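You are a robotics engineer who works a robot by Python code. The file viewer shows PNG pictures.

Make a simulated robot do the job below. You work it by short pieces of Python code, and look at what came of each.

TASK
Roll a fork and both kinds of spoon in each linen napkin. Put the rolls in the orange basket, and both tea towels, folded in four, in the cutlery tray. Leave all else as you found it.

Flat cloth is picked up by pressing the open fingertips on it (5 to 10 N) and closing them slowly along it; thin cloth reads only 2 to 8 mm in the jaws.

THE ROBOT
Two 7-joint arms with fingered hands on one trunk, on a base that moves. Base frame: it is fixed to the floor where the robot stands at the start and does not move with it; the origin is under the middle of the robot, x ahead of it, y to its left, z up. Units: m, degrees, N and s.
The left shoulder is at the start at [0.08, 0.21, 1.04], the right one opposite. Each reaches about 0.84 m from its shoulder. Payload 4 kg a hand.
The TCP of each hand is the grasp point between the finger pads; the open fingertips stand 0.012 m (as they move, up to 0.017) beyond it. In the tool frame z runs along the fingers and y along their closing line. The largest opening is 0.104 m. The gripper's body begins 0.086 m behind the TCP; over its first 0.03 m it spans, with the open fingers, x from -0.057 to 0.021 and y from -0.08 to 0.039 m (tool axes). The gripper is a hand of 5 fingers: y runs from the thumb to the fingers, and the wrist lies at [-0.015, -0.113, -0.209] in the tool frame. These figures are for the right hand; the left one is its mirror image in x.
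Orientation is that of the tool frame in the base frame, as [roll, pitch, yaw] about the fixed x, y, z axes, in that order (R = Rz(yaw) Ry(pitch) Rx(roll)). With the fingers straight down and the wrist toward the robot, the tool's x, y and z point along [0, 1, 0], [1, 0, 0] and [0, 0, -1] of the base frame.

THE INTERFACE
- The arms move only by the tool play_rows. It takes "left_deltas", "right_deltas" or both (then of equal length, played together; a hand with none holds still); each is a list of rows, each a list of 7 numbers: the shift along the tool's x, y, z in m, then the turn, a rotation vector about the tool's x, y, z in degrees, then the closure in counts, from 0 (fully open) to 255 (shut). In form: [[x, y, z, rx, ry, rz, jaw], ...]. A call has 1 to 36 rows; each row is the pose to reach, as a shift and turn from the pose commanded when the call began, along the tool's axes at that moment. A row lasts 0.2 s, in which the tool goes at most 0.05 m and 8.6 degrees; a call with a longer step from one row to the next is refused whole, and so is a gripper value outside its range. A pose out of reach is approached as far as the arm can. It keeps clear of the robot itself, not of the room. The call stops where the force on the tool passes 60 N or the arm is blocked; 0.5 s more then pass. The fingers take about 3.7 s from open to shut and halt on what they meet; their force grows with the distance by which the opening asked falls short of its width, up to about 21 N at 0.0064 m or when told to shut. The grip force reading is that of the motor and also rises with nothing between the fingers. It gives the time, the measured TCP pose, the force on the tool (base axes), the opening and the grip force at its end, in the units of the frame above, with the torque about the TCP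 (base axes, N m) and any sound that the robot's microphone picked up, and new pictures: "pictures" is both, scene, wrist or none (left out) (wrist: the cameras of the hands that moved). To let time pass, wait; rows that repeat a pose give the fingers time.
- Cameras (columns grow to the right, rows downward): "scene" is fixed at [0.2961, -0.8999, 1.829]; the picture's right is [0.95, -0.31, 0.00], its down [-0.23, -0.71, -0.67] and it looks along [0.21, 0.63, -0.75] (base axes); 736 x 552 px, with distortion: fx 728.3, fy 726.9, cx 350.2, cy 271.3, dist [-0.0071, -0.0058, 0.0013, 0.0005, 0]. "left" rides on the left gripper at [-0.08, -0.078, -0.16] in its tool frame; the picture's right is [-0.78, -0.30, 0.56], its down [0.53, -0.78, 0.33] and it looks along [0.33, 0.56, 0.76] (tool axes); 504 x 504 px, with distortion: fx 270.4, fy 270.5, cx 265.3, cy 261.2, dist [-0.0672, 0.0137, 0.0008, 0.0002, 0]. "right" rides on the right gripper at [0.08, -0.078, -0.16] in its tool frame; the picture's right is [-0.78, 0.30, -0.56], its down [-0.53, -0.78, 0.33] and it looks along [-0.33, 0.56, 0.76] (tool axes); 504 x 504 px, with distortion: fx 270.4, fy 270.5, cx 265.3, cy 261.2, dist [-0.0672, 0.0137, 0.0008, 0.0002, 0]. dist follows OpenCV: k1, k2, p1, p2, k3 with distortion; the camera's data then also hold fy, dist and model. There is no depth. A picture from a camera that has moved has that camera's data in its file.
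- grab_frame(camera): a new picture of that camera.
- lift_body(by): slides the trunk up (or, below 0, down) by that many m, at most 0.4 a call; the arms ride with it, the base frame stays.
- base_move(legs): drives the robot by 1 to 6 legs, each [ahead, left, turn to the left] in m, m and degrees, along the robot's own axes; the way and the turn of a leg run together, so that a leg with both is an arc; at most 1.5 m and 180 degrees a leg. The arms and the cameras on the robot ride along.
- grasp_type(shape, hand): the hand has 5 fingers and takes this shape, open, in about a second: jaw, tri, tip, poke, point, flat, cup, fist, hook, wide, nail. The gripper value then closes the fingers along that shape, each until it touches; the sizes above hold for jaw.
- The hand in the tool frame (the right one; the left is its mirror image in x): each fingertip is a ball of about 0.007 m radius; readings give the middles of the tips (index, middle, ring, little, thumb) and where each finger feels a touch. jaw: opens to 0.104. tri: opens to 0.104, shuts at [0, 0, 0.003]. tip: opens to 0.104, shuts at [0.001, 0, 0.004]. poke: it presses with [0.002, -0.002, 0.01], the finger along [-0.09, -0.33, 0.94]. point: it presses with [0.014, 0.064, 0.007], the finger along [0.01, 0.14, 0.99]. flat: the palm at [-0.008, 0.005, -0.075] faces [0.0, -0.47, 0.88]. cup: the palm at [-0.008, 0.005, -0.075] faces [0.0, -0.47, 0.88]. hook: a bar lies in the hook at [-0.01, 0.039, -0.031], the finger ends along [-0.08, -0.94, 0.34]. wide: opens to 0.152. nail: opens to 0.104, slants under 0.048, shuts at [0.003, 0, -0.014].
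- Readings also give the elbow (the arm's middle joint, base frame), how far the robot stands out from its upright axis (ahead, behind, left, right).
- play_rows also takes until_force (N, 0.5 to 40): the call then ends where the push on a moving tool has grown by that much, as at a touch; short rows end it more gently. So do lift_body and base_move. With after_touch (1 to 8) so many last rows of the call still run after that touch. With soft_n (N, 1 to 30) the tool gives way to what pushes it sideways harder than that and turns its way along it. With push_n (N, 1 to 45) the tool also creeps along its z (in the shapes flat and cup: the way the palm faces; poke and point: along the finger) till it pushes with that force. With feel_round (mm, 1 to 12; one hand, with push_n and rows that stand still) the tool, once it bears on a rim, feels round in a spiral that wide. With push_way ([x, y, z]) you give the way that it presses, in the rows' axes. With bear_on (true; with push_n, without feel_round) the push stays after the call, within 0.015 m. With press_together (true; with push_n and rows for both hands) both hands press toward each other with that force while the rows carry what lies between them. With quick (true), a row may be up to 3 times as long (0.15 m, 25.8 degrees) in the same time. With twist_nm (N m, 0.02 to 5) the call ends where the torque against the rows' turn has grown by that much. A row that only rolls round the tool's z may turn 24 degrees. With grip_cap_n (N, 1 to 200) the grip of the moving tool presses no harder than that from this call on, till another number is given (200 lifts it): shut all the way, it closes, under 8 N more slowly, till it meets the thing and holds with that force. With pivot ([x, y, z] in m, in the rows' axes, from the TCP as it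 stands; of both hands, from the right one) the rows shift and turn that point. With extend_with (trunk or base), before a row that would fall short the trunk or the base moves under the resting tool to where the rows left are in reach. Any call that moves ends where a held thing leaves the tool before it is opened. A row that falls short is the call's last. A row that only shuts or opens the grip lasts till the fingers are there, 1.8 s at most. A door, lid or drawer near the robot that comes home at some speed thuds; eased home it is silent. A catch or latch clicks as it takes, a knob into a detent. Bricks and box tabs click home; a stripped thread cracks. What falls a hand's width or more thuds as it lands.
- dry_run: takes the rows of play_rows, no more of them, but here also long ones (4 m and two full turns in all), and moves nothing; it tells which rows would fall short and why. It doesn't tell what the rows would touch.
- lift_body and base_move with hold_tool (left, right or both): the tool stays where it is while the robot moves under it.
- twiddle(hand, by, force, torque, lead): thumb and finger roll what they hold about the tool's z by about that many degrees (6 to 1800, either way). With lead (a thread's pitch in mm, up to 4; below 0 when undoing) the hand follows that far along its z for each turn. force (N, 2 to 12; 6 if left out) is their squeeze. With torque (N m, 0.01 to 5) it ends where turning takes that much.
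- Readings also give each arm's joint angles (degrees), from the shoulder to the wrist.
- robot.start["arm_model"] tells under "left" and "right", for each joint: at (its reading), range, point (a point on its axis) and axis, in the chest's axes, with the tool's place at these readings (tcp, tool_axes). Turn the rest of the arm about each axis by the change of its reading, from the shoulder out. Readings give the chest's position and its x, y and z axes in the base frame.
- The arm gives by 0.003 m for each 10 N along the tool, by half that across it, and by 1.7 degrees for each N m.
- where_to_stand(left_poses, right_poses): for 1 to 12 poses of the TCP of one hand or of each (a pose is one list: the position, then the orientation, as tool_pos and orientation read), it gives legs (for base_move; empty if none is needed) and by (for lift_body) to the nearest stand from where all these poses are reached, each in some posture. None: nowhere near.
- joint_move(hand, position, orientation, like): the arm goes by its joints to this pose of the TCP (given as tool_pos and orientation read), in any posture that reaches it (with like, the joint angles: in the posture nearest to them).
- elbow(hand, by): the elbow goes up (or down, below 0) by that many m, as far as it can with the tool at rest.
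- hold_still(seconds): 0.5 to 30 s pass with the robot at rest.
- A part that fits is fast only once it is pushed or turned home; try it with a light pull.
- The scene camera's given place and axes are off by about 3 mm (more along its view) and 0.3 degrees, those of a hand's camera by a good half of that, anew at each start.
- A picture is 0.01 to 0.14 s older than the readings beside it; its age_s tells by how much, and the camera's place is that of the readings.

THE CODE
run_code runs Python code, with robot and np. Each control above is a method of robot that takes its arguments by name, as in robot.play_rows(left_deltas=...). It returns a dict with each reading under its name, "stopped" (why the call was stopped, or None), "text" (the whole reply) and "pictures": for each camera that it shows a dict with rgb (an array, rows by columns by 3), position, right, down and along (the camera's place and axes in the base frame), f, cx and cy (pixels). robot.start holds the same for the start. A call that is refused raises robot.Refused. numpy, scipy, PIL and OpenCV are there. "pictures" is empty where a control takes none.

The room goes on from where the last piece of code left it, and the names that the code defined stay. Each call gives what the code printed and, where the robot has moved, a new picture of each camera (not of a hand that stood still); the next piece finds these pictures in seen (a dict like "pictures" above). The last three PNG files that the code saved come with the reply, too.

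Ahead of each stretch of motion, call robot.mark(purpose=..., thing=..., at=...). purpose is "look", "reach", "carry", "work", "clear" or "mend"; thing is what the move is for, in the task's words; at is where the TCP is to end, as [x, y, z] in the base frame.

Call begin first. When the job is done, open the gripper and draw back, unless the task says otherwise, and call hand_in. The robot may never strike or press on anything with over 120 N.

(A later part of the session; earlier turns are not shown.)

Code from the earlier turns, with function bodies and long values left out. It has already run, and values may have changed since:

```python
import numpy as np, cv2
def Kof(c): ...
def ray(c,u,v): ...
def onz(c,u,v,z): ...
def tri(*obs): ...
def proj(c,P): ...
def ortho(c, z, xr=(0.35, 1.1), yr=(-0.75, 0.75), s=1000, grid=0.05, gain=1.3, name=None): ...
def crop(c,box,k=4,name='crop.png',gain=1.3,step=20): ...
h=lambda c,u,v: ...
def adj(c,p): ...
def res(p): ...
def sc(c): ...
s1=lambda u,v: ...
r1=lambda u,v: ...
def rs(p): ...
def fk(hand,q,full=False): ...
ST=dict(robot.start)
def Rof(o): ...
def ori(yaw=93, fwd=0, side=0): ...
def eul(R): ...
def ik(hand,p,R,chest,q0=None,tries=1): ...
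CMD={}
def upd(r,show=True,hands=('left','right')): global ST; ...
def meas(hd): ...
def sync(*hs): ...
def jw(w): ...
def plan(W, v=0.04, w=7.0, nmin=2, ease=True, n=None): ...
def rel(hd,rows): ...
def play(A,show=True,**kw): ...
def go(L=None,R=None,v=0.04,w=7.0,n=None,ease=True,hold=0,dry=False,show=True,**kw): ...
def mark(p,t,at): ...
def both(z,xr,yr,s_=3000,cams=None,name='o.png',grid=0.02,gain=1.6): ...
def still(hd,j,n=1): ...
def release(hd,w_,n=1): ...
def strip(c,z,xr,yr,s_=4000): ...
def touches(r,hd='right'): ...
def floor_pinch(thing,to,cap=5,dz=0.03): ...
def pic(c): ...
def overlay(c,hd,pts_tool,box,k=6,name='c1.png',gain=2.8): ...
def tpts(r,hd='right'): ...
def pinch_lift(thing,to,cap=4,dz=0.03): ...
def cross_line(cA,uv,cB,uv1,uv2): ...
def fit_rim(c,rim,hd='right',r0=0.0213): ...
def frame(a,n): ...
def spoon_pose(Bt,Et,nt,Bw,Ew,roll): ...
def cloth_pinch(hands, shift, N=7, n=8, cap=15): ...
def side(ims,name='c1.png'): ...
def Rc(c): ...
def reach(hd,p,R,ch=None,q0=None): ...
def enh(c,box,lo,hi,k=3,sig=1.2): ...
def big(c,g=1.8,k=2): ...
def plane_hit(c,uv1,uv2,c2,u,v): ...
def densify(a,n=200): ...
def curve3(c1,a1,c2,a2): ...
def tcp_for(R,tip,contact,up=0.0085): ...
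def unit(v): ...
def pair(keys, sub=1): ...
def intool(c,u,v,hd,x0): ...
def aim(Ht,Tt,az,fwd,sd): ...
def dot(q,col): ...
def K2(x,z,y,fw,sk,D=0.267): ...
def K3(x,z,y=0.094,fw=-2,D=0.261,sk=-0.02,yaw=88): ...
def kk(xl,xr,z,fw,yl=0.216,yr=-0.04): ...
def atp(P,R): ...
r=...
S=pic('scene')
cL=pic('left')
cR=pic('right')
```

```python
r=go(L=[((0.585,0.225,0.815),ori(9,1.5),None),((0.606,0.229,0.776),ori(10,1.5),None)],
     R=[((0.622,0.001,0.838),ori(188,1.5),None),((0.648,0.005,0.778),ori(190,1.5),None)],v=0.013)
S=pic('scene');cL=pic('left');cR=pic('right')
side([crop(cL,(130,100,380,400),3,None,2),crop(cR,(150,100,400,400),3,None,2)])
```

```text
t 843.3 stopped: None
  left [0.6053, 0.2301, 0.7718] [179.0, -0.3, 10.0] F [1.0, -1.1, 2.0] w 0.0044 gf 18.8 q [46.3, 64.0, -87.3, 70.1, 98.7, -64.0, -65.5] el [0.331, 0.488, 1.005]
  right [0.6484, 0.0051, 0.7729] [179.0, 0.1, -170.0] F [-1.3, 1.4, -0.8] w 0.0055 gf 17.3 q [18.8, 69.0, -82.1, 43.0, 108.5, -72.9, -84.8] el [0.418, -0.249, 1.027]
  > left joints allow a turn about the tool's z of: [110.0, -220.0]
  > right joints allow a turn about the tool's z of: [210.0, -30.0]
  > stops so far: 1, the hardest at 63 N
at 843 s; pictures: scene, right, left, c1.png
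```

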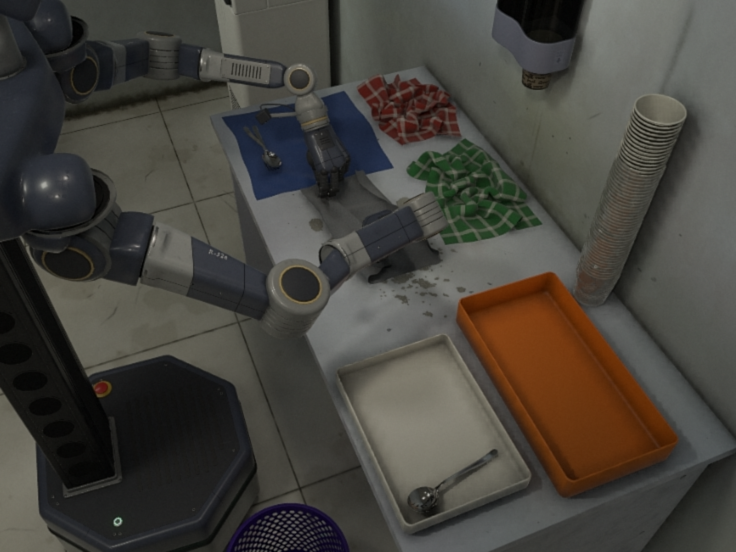

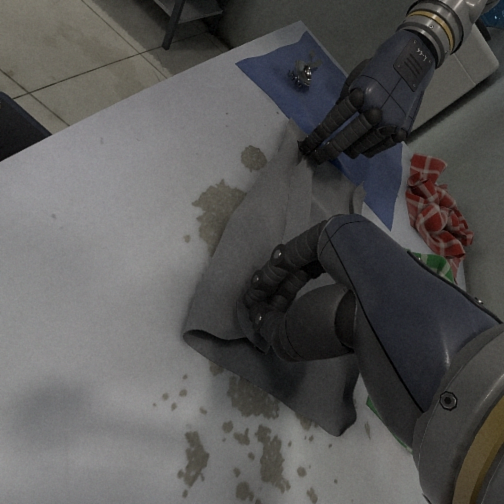

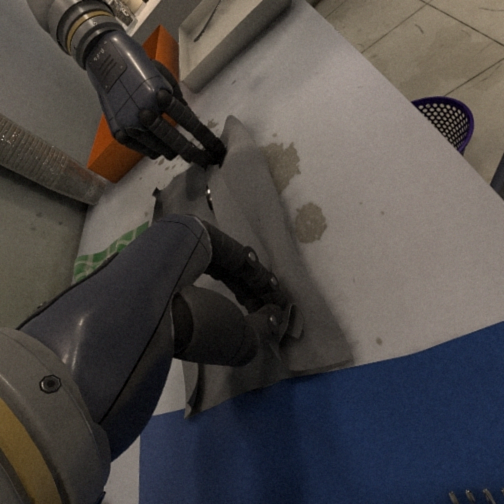

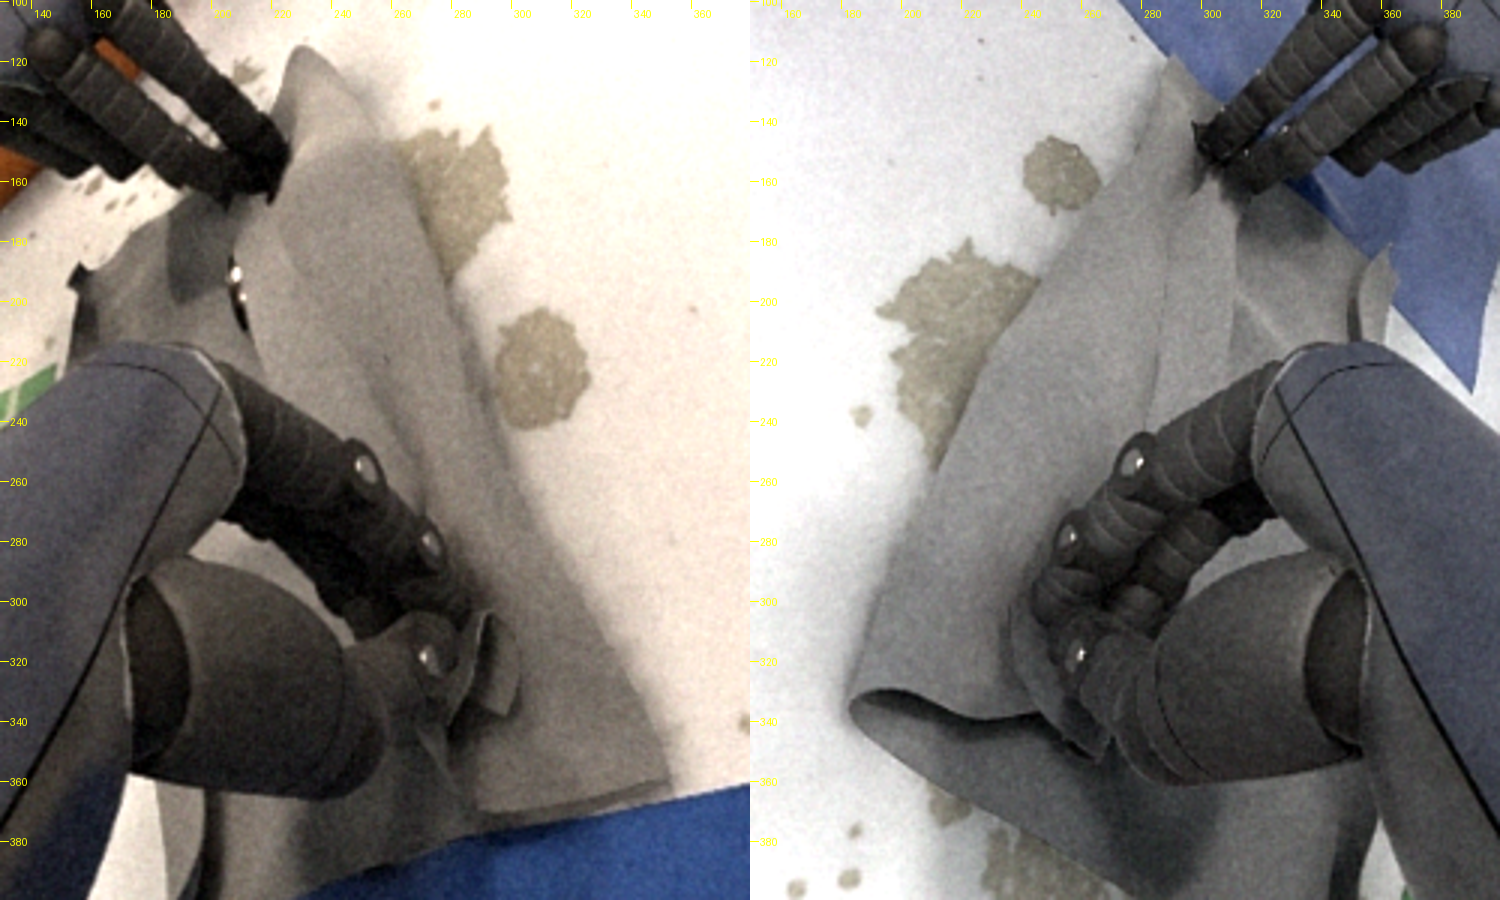

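```python
both(0.762,(0.50,0.80),(-0.08,0.32),s_=1800,cams=[S,cL,cR],name='o.png',grid=0.02,gain=1.8)
print(onz(cL,208,191,0.77),onz(cL,210,205,0.77))
```

```text
[0.66154625 0.07045931 0.77      ] [0.6596128  0.09263832 0.77      ]
at 843 s; pictures: o.png
```

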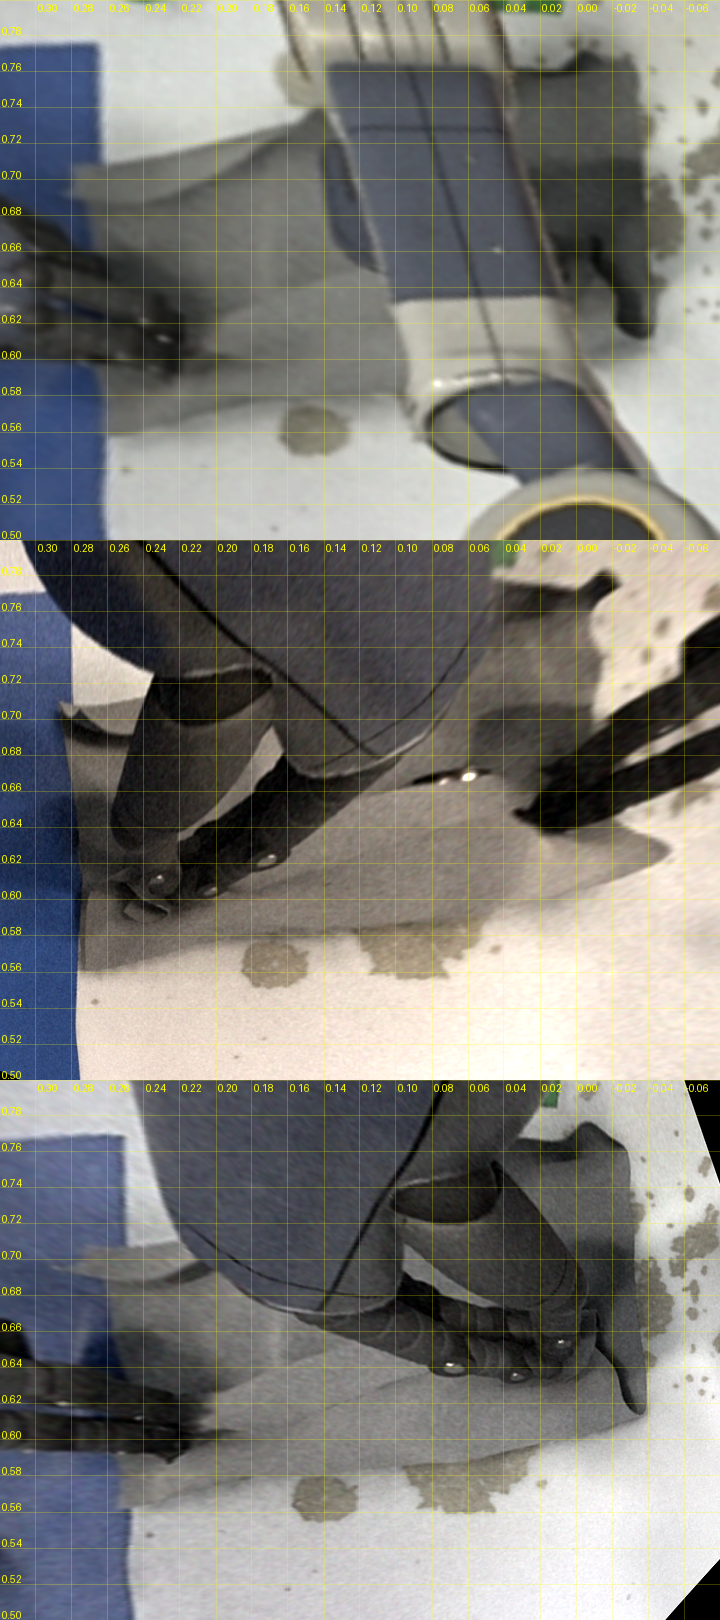

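```python
mark('reach','linen napkin (grey): far corners',(0.735,-0.01,0.83))
pl,RL=CMD['left'];pr,RR=CMD['right']
r=play({'left':[(pl+[0,0.004,0],RL,jw(0.022))],'right':[(pr+[0,-0.004,0],RR,jw(0.022))]},show=False)
r=go(L=[(pl+[0.004,0.008,0.04],RL,jw(0.03)),((0.65,0.25,0.835),ori(55,1.5),jw(0.035)),((0.675,0.245,0.83),ori(98,1.5),jw(0.036))],
     R=[(pr+[0.004,-0.008,0.04],RR,jw(0.03)),((0.70,-0.015,0.835),ori(140,1.5),jw(0.035)),((0.725,-0.02,0.83),ori(96,1.5),jw(0.036))],v=0.03,w=7.5)
S=pic('scene');cL=pic('left');cR=pic('right')
both(0.757,(0.52,0.82),(-0.08,0.32),s_=1900,cams=[S,cL,cR],name='o.png',grid=0.02,gain=1.8)
```

```text
t 848.5 stopped: None
  left [0.6747, 0.2449, 0.8253] [178.6, -0.3, 98.4] F [-0.5, 0.8, 0.9] w 0.0354 gf 0.1 q [39.7, 69.0, -89.4, 87.0, 35.4, -69.1, 62.0] el [0.362, 0.474, 1.029]
  right [0.7257, -0.0196, 0.8251] [178.5, 0.3, 96.1] F [-0.7, 1.1, -1.1] w 0.0343 gf 0.1 q [23.8, 81.3, -99.9, 70.6, 52.5, -52.0, 56.4] el [0.424, -0.278, 1.095]
  > left joints allow a turn about the tool's z of: [130.0, -120.0]
  > right joints allow a turn about the tool's z of: [90.0, -90.0]
  > stops so far: 1, the hardest at 63 N
at 848 s; pictures: scene, right, left, o.png
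```

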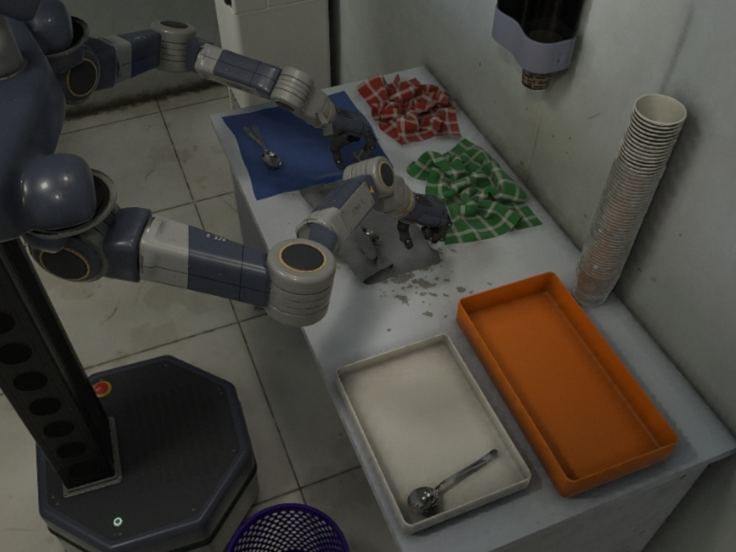

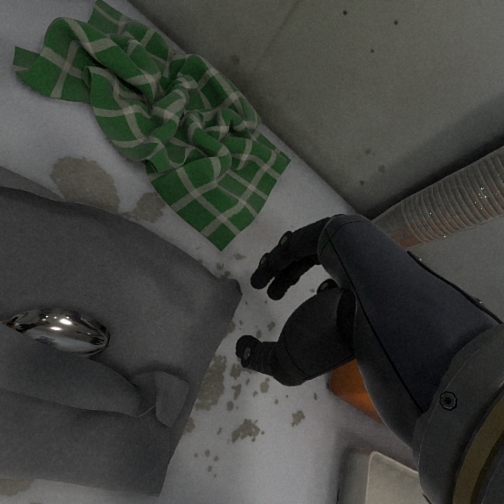

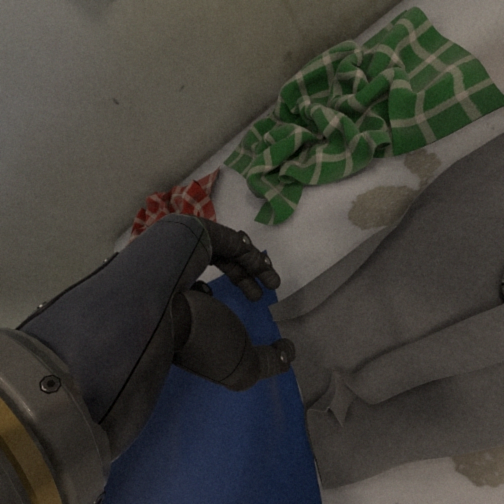

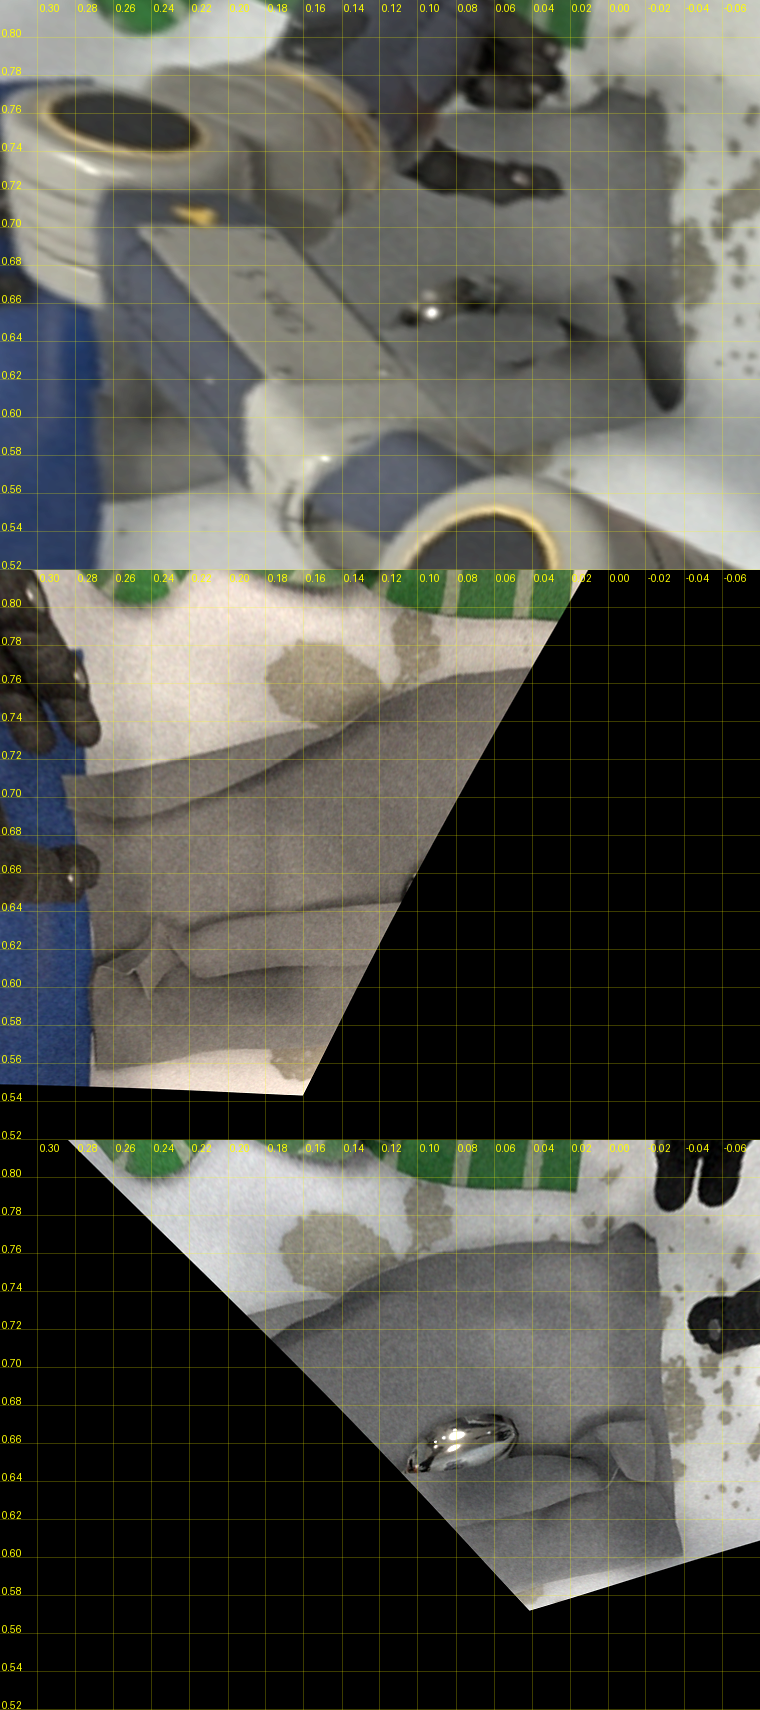

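```python
for yw in(15,20,28):print('L',yw,reach('left',np.array((0.709,0.235,0.763)),ori(yw,1.5),q0=[46,64,-87,70,98,-64,-65]))
for yw in(130,140,150):print('R',yw,reach('right',np.array((0.746,0.002,0.763)),ori(yw,1.5)))
print(ST['chest position'])
side([crop(cL,(240,200,440,400),4,None,2.2),crop(cR,(100,200,300,400),4,None,2.2)])
```

```text
L 15 ([22, 62, -55, 34, 85, -73, -78], np.float64(0.0), 32, [0.4, 0.39, 0.99])
L 20 ([25, 61, -57, 39, 83, -70, -71], np.float64(0.0), 37, [0.39, 0.4, 0.98])
L 28 ([28, 58, -60, 46, 80, -65, -60], np.float64(0.0), 44, [0.37, 0.41, 0.97])
R 130 ([17, 60, -67, 47, 65, -48, -19], np.float64(0.0), 45, [0.4, -0.23, 0.98])
R 140 ([14, 61, -62, 41, 73, -52, -38], np.float64(0.0), 39, [0.41, -0.22, 0.98])
R 150 ([11, 63, -56, 32, 79, -58, -55], np.float64(0.0), 30, [0.42, -0.2, 0.99])
[0.0837, 0.0693, 1.1367]
at 848 s; pictures: c1.png
```

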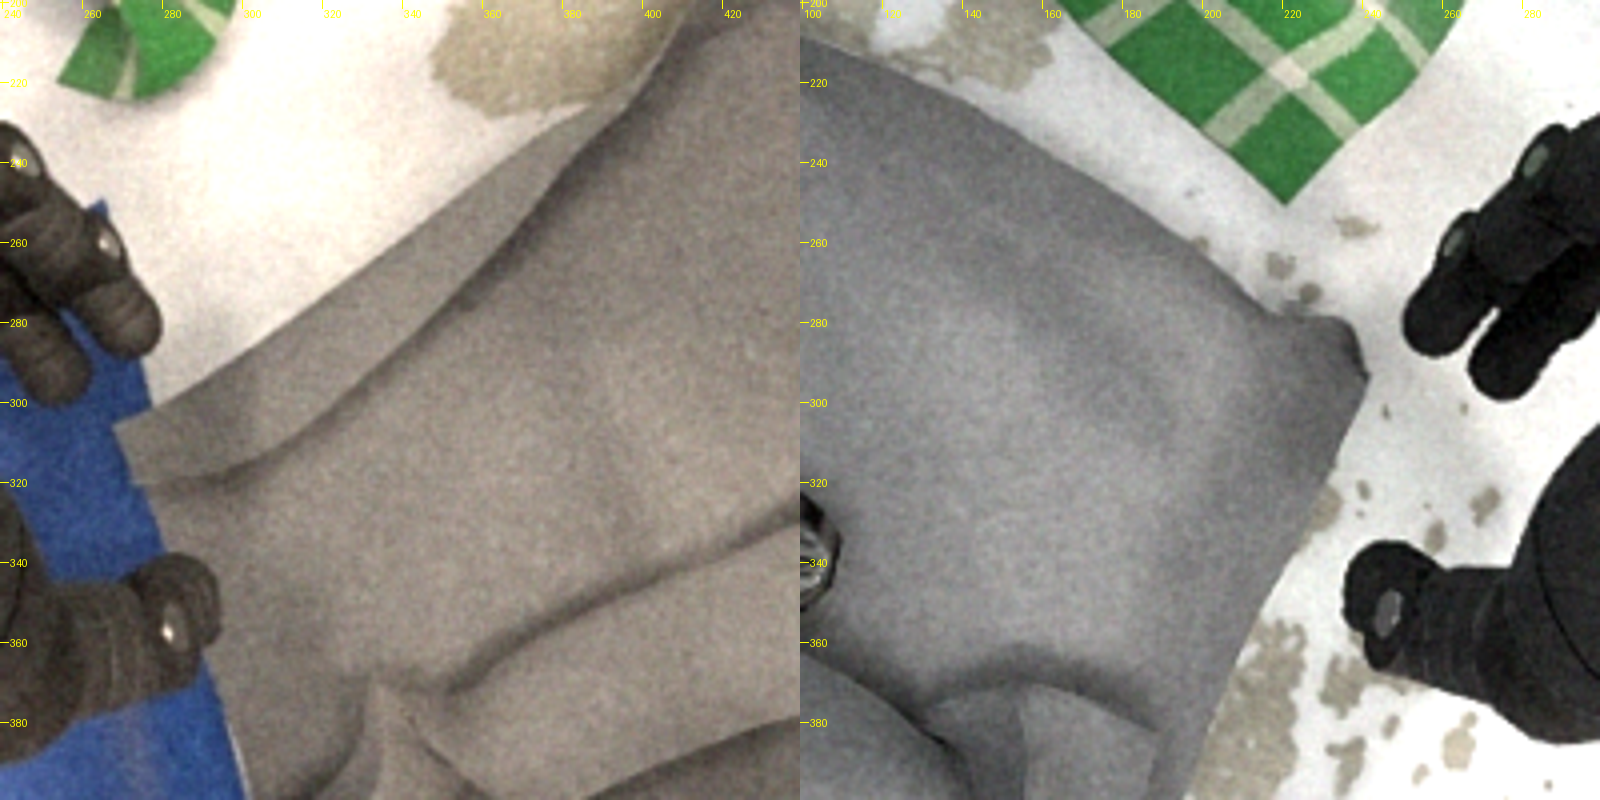

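```python
cL0,cR0=cL,cR
mark('mend','linen napkin (grey): brush the flap hem forward',(0.62,0.135,0.80))
r=go(L=[((0.69,0.29,0.84),ori(60,1.5),jw(0.034)),((0.69,0.32,0.835),ori(20,1.5),jw(0.032))],
     R=[((0.67,0.04,0.83),ori(97,1.5),jw(0.015)),((0.62,0.13,0.805),ori(98,0),jw(0.002))],v=0.03,w=7.5,hold=1)
S=pic('scene');cL=pic('left');cR=pic('right')
print(r['right_fingertips'])
side([crop(cL,(230,100,410,330),4,None,2.2),crop(cR,(100,170,330,400),4,None,2.2)])
```

```text
t 852.0 stopped: None
  left [0.6893, 0.3208, 0.8305] [178.9, 0.2, 20.5] F [-0.4, -0.1, 1.6] w 0.0321 gf 0.1 q [40.7, 72.4, -76.1, 47.6, 103.5, -73.0, -70.7] el [0.362, 0.48, 1.043]
  right [0.6196, 0.1305, 0.799] [-179.8, 0.3, 98.1] F [0.2, 0.2, -0.1] w 0.0033 gf 0.0 q [5.5, 77.6, -101.5, 78.2, 42.2, -65.7, 79.8] el [0.451, -0.188, 1.077]
  > left joints allow a turn about the tool's z of: [30.0, -200.0]
  > right joints allow a turn about the tool's z of: [90.0, -120.0]
  > stops so far: 1, the hardest at 63 N
[[0.0091, 0.008, 0.0042], [-0.0093, 0.0096, 0.0041], [-0.0251, -0.0074, -0.0571], [-0.0368, -0.0089, -0.0612], [-0.0008, -0.0094, 0.0027]]
at 852 s; pictures: scene, right, left, c1.png
```

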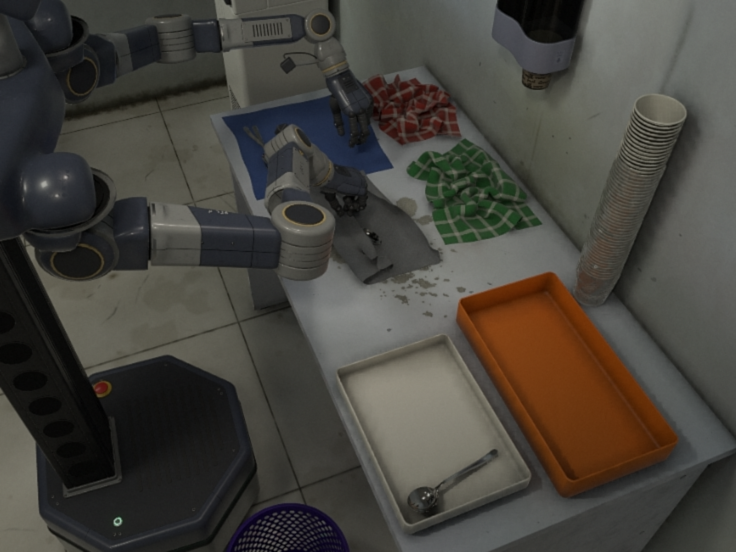

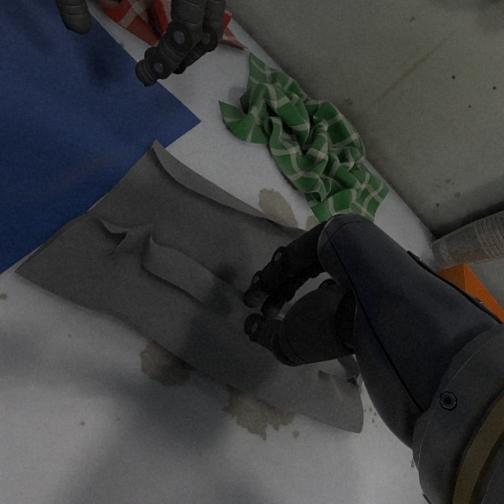

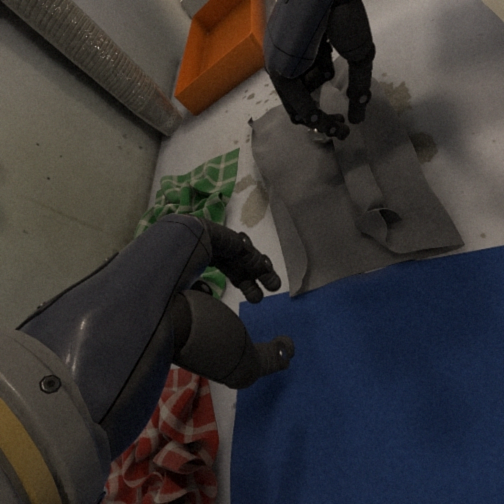

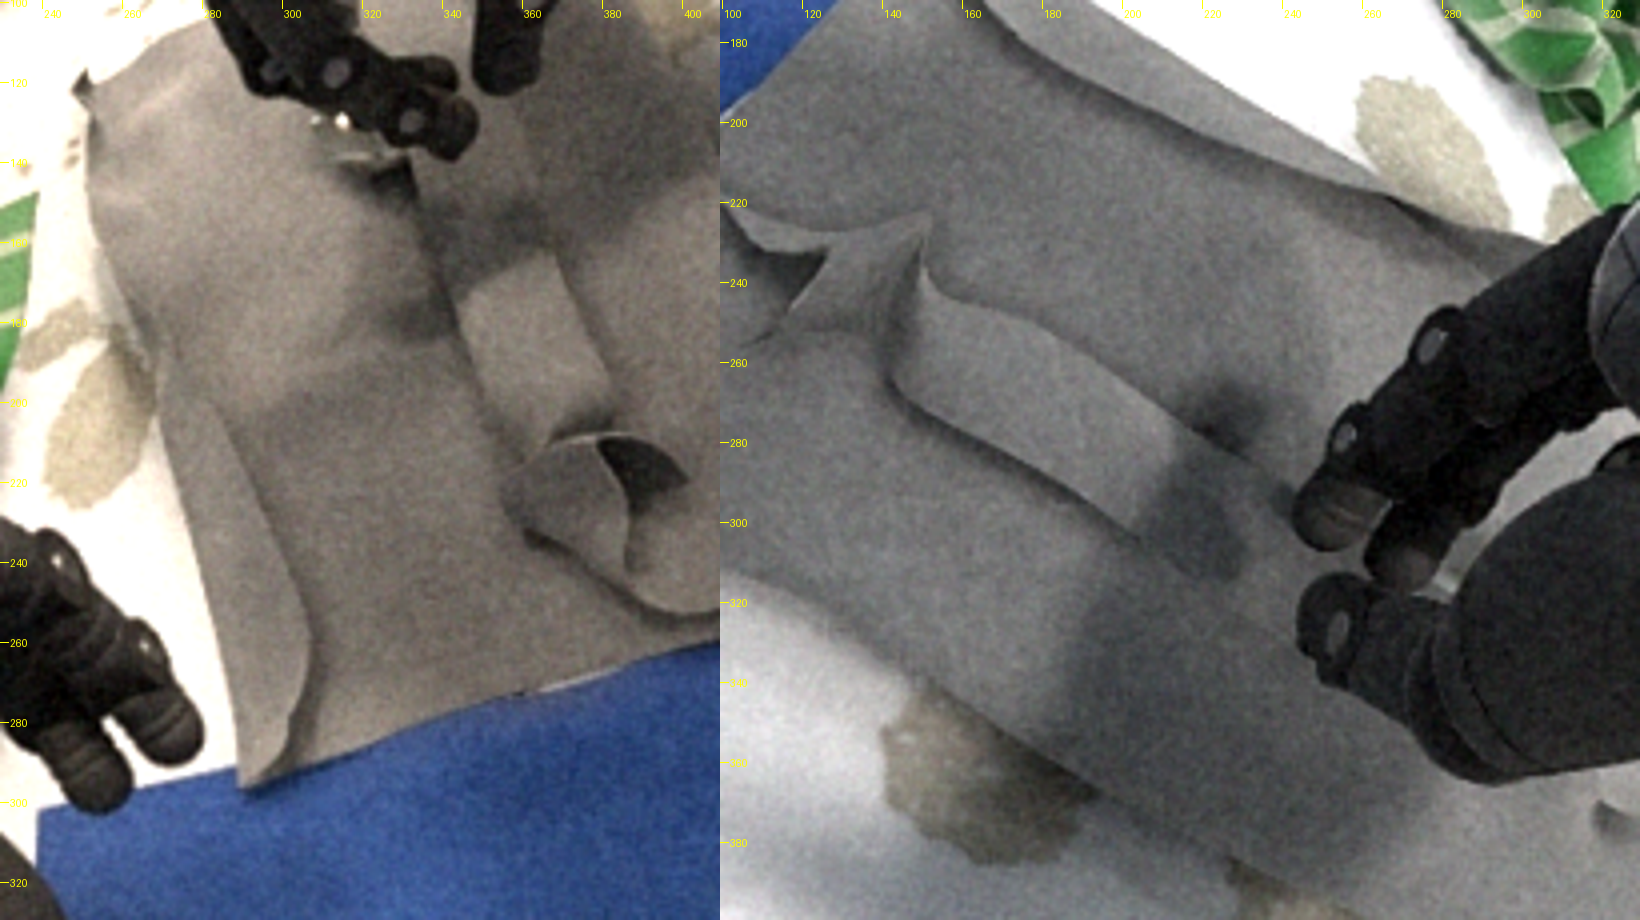

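```python
print(curve3(cR,[(160,279),(185,292),(205,305),(225,318)],cL,np.array([(386,207),(382,197),(375,180),(368,162),(362,143),(357,125)])))
print(curve3(cR,[(180,250),(205,269),(230,286)],cL,np.array([(357,215),(350,200),(344,178),(338,160),(332,140)])))
```

```text
(160, 279) (array([0.6113, 0.1968, 0.7526]), [0.0, 0.0]) [380. 193.]
(185, 292) (array([0.6137, 0.1758, 0.7567]), [0.0, 0.0]) [373. 175.]
(205, 305) (array([0.6158, 0.1566, 0.7556]), [0.0, 0.0]) [368. 162.]
(225, 318) (array([0.6169, 0.1368, 0.7569]), [0.0, 0.0]) [364. 148.]
None
(180, 250) (array([0.6398, 0.1997, 0.7563]), [0.0, 0.0]) [351. 203.]
(205, 269) (array([0.643 , 0.1735, 0.7523]), [0.0, 0.0]) [346. 186.]
(230, 286) (array([0.646 , 0.1465, 0.7516]), [0.0, 0.0]) [341. 168.]
None
at 852 s; pictures: none, as the robot has not moved
```

```python
sync()
mark('mend','linen napkin (grey): brush the flap hem forward',(0.685,0.172,0.769))
Rb=ori(98,-10,0)
r=go(R=[((0.615,0.158,0.785),Rb,None),((0.615,0.162,0.7695),Rb,None)],v=0.012,hold=1)
cL=pic('left');a=crop(cL,(270,100,430,300),4,None,2.2)
r=go(R=[((0.645,0.166,0.768),Rb,None)],v=0.008)
cL=pic('left');cR=pic('right')
side([a,crop(cL,(270,100,430,300),4,None,2.2)])
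```

```text
t 853.9 stopped: None
  right [0.6152, 0.1619, 0.7721] [-170.2, 0.0, 98.1] F [0.7, 0.8, 3.7] w 0.0031 gf 0.0 q [-2.9, 74.8, -97.0, 63.7, 53.0, -65.4, 69.3] el [0.451, -0.145, 1.062]
  > right_touch: [-, [-0.0126, 0.0025, 0.0112], -, -, -]
  > right joints allow a turn about the tool's z of: [60.0, -100.0]
  > stops so far: 1, the hardest at 63 N
t 855.4 stopped: None
  right [0.6445, 0.1655, 0.7685] [-170.1, 0.0, 98.1] F [-1.2, -0.2, -0.5] w 0.0002 gf 0.1 q [-5.9, 75.5, -96.5, 54.9, 56.6, -62.2, 63.6] el [0.452, -0.13, 1.063]
  > right joints allow a turn about the tool's z of: [50.0, -80.0]
  > stops so far: 1, the hardest at 63 N
at 855 s; pictures: scene, right, c1.png
```

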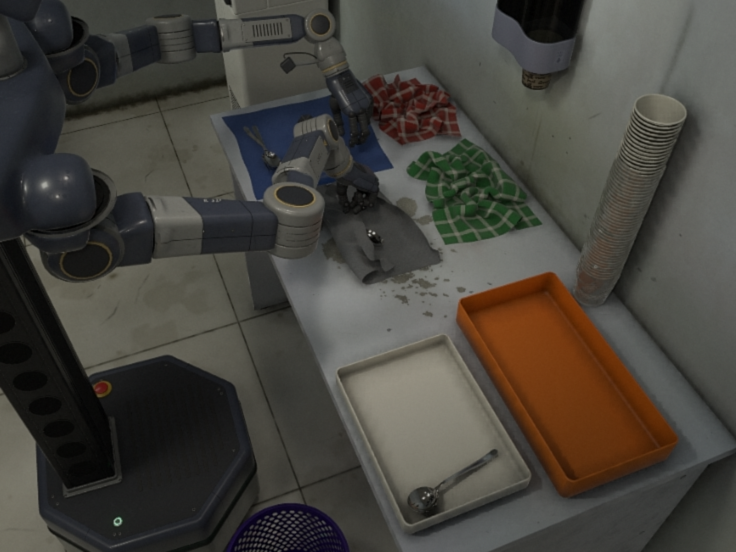

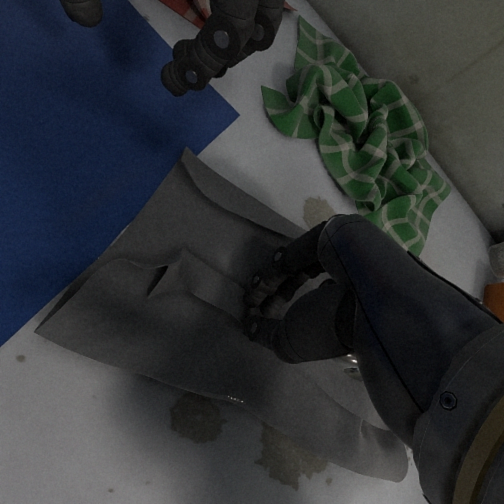

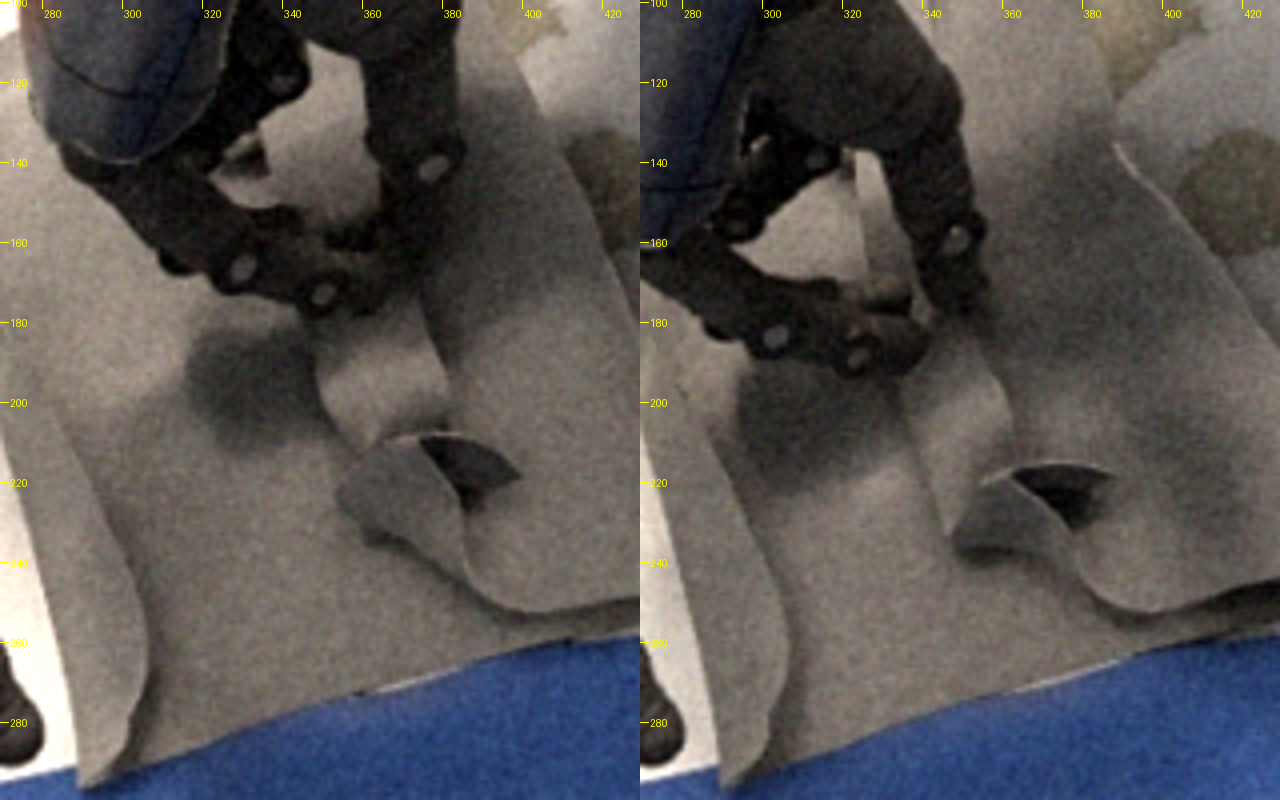

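```python
Rb2=ori(98,12,0)
r=go(R=[((0.647,0.166,0.7675),Rb2,jw(0.016))],n=4,show=True)
r=go(R=[((0.675,0.168,0.7665),Rb2,None)],v=0.008)
cL=pic('left');a=crop(cL,(260,100,420,300),4,None,2.2)
cR=pic('right')
side([a,crop(cR,(130,200,330,400),4,None,2.6)])
```

```text
t 857.6 stopped: None
  right [0.647, 0.1652, 0.7681] [168.0, 0.1, 97.9] F [-0.2, -0.2, -1.0] w 0.0139 gf 0.1 q [-1.7, 72.8, -106.5, 70.6, 24.5, -61.2, 93.3] el [0.449, -0.151, 1.053]
  > right joints allow a turn about the tool's z of: [80.0, -50.0]
  > stops so far: 1, the hardest at 63 N
t 859.1 stopped: None
  right [0.6756, 0.1671, 0.7674] [168.0, 0.2, 98.0] F [-1.3, -0.8, -1.0] w 0.0141 gf 0.1 q [-3.5, 73.4, -105.9, 63.7, 27.1, -56.5, 89.9] el [0.45, -0.142, 1.056]
  > right joints allow a turn about the tool's z of: [70.0, -40.0]
  > stops so far: 1, the hardest at 63 N
at 859 s; pictures: scene, right, c1.png
```

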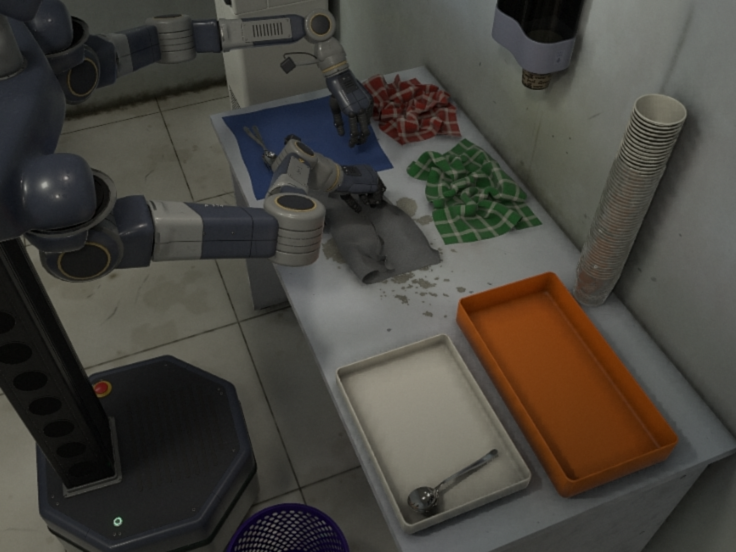

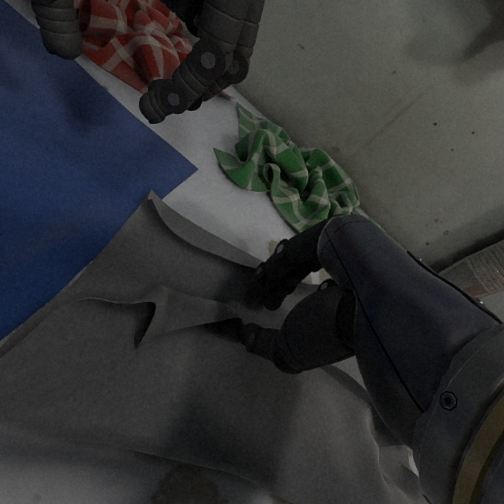

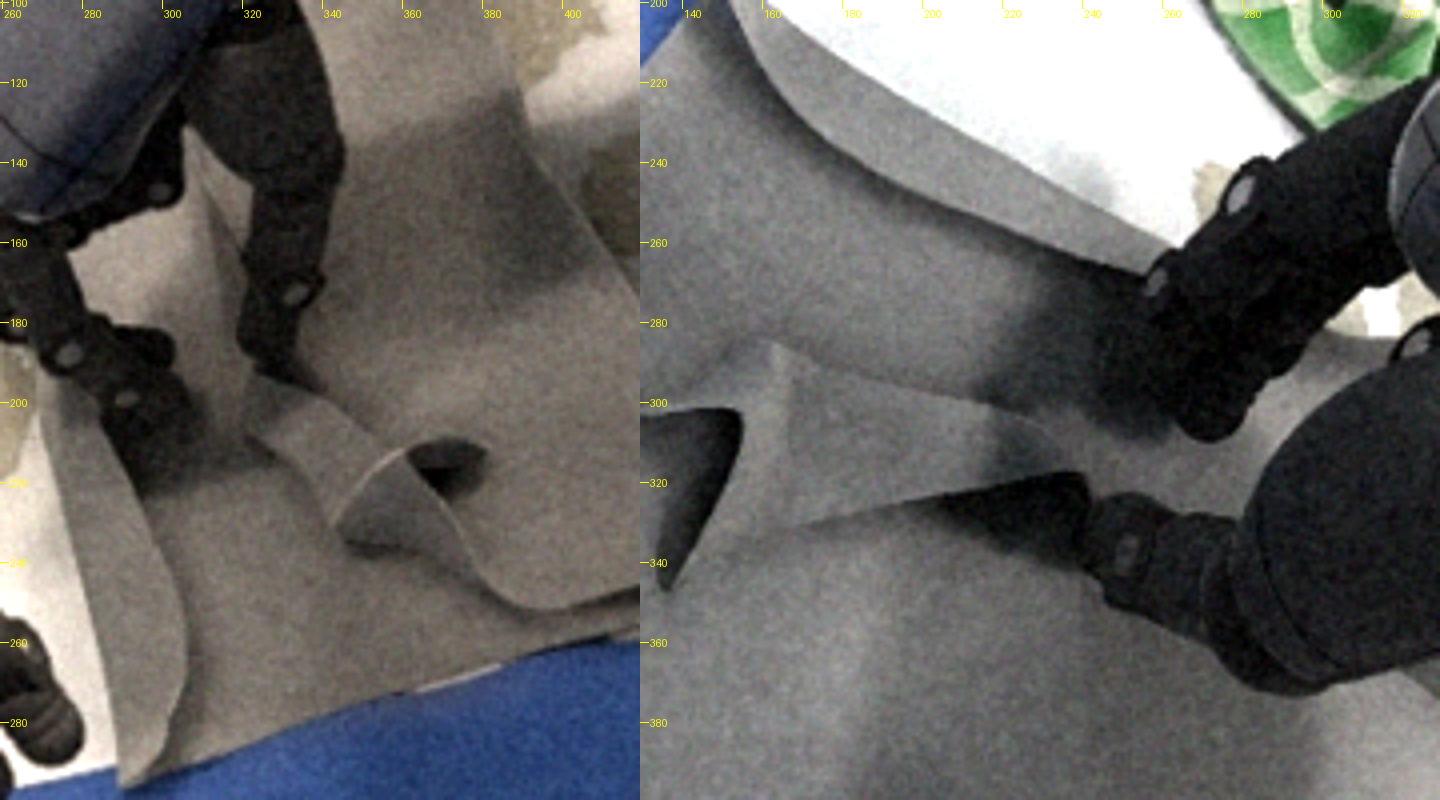

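```python
r=go(R=[((0.696,0.164,0.7675),Rb2,None)],v=0.008,show=False)
mark('reach','linen napkin (grey): far corners',(0.746,0.002,0.80))
r=go(R=[((0.703,0.155,0.80),ori(100,10),jw(0.02)),((0.73,0.05,0.825),ori(122,4),jw(0.03)),((0.744,0.0,0.81),ori(135,1.5),jw(0.032))],
     L=[((0.692,0.30,0.83),ori(30,1.5),jw(0.032)),((0.692,0.26,0.825),ori(45,1.5),jw(0.032)),((0.69,0.245,0.81),ori(50,1.5),jw(0.032))],v=0.03,hold=1)
S=pic('scene');cL=pic('left');cR=pic('right')
both(0.757,(0.52,0.82),(-0.08,0.32),s_=1900,cams=[S,cL,cR],name='o.png',grid=0.02,gain=1.8)
```

```text
t 862.8 stopped: None
  left [0.6897, 0.244, 0.8098] [178.6, -0.1, 49.7] F [0.0, 0.5, 2.5] w 0.0321 gf 0.1 q [43.6, 70.8, -88.9, 71.3, 81.3, -47.4, -16.5] el [0.35, 0.489, 1.038]
  right [0.7433, -0.0015, 0.8105] [178.2, -0.2, 135.1] F [-1.1, 0.8, -1.3] w 0.0312 gf 0.0 q [22.0, 77.1, -93.9, 52.1, 95.2, -41.7, -20.6] el [0.425, -0.269, 1.072]
  > left joints allow a turn about the tool's z of: [70.0, -160.0]
  > right joints allow a turn about the tool's z of: [10.0, -40.0]
  > stops so far: 1, the hardest at 63 N
at 863 s; pictures: scene, right, left, o.png
```

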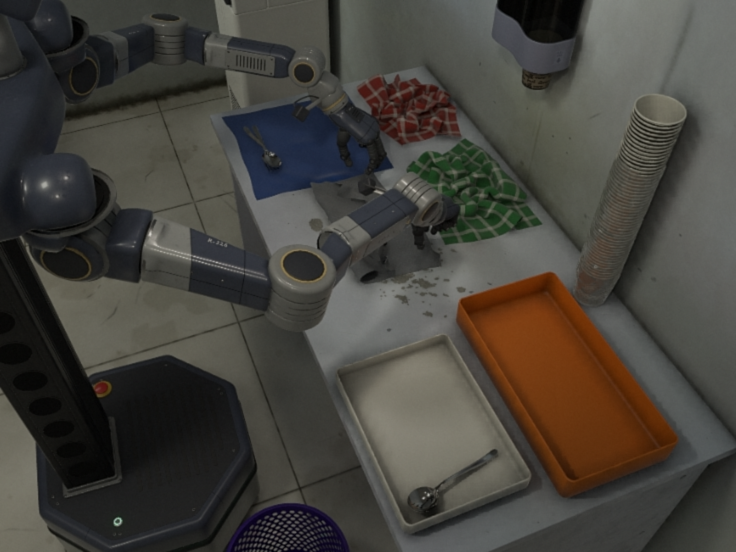

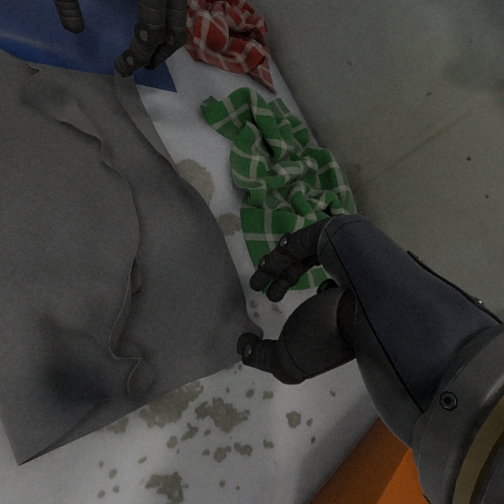

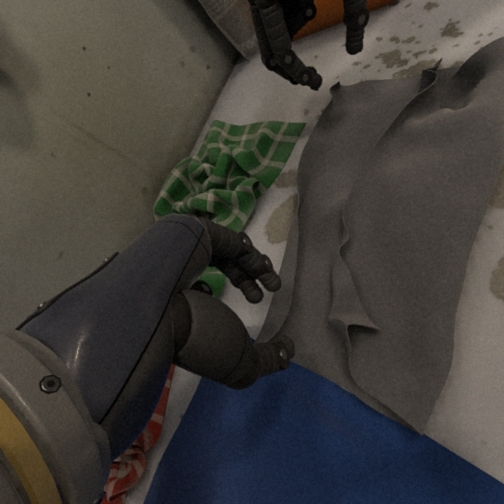

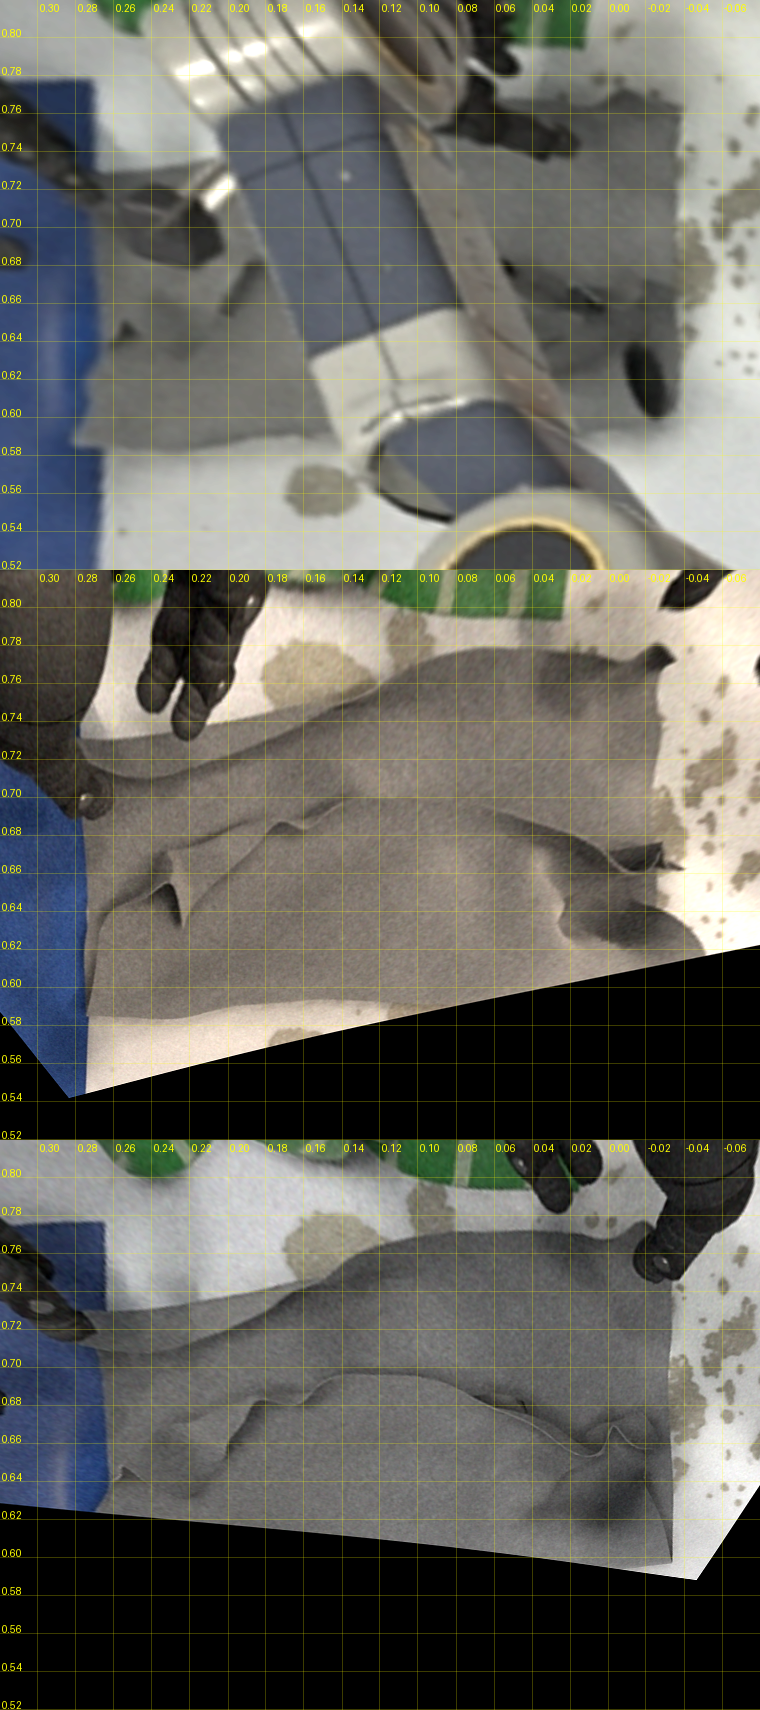

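```python
mark('work','linen napkin (grey): pinch the far corners',(0.748,-0.006,0.762))
RL=ori(48,1.5);RR=ori(135,1.5)
r=go(L=[((0.711,0.244,0.785),RL,jw(0.032)),((0.711,0.244,0.766),RL,jw(0.032))],
     R=[((0.748,-0.006,0.785),RR,jw(0.032)),((0.748,-0.006,0.765),RR,jw(0.032))],v=0.018,show=False)
r=cloth_pinch(('left','right'),{'left':(0.003,-0.003,0),'right':(0.003,0.003,0)},N=9,n=10,cap=18)
cL=pic('left');cR=pic('right')
side([crop(cL,(200,200,400,400),4,None,2),crop(cR,(140,200,340,400),4,None,2)])
```

```text
t 865.8 stopped: None
  left [0.7113, 0.2428, 0.7627] [178.5, -0.1, 47.9] F [-2.0, 0.3, 10.6] w 0.0332 gf 0.1 q [37.5, 65.7, -86.6, 58.4, 84.9, -44.8, -28.7] el [0.363, 0.461, 1.013]
  right [0.7478, -0.0062, 0.7631] [178.2, -0.1, 135.0] F [-0.1, -0.5, 10.5] w 0.0317 gf 0.0 q [19.1, 71.9, -93.7, 44.2, 97.7, -38.5, -28.2] el [0.424, -0.252, 1.045]
  > left_mean force: [-1.28, 0.18, 5.83]
  > left_touch: [-, -, -, -, [-0.0029, -0.028, 0.0123]]
  > right_mean force: [0.01, -0.33, 5.81]
  > left joints allow a turn about the tool's z of: [50.0, -140.0]
  > right joints allow a turn about the tool's z of: [0.0, -30.0]
  > stops so far: 1, the hardest at 63 N
t 871.4 stopped: None
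  left [0.7152, 0.2386, 0.7611] [177.8, 0.1, 47.9] F [1.3, -1.2, 9.4] w 0.0042 gf 17.8 q [36.6, 65.2, -85.9, 57.3, 85.3, -44.2, -29.5] el [0.365, 0.458, 1.01]
  right [0.7512, -0.0018, 0.7606] [177.7, -0.2, 135.1] F [-2.2, -0.1, 10.2] w 0.0046 gf 18.1 q [18.0, 71.3, -92.6, 42.6, 98.0, -38.3, -29.5] el [0.425, -0.247, 1.042]
  > left_mean force: [1.3, -1.24, 9.19]
  > right_mean force: [-1.12, -0.28, 9.54]
  > left joints allow a turn about the tool's z of: [50.0, -140.0]
  > right joints allow a turn about the tool's z of: [0.0, -30.0]
  > stops so far: 1, the hardest at 63 N
left [[-0.009, 0.0081, 0.0027], [0.0096, 0.0066, 0.0029], [0.0249, -0.0041, -0.0664], [0.0368, -0.006, -0.0703], [-0.0017, 0.0007, -0.0001]]
right [[0.0083, 0.0061, 0.0009], [-0.0097, 0.0054, 0.0007], [-0.0255, -0.0049, -0.0651], [-0.0368, -0.006, -0.0694], [0.0005, -0.0009, 0.0002]]
at 871 s; pictures: scene, right, left, c1.png
```

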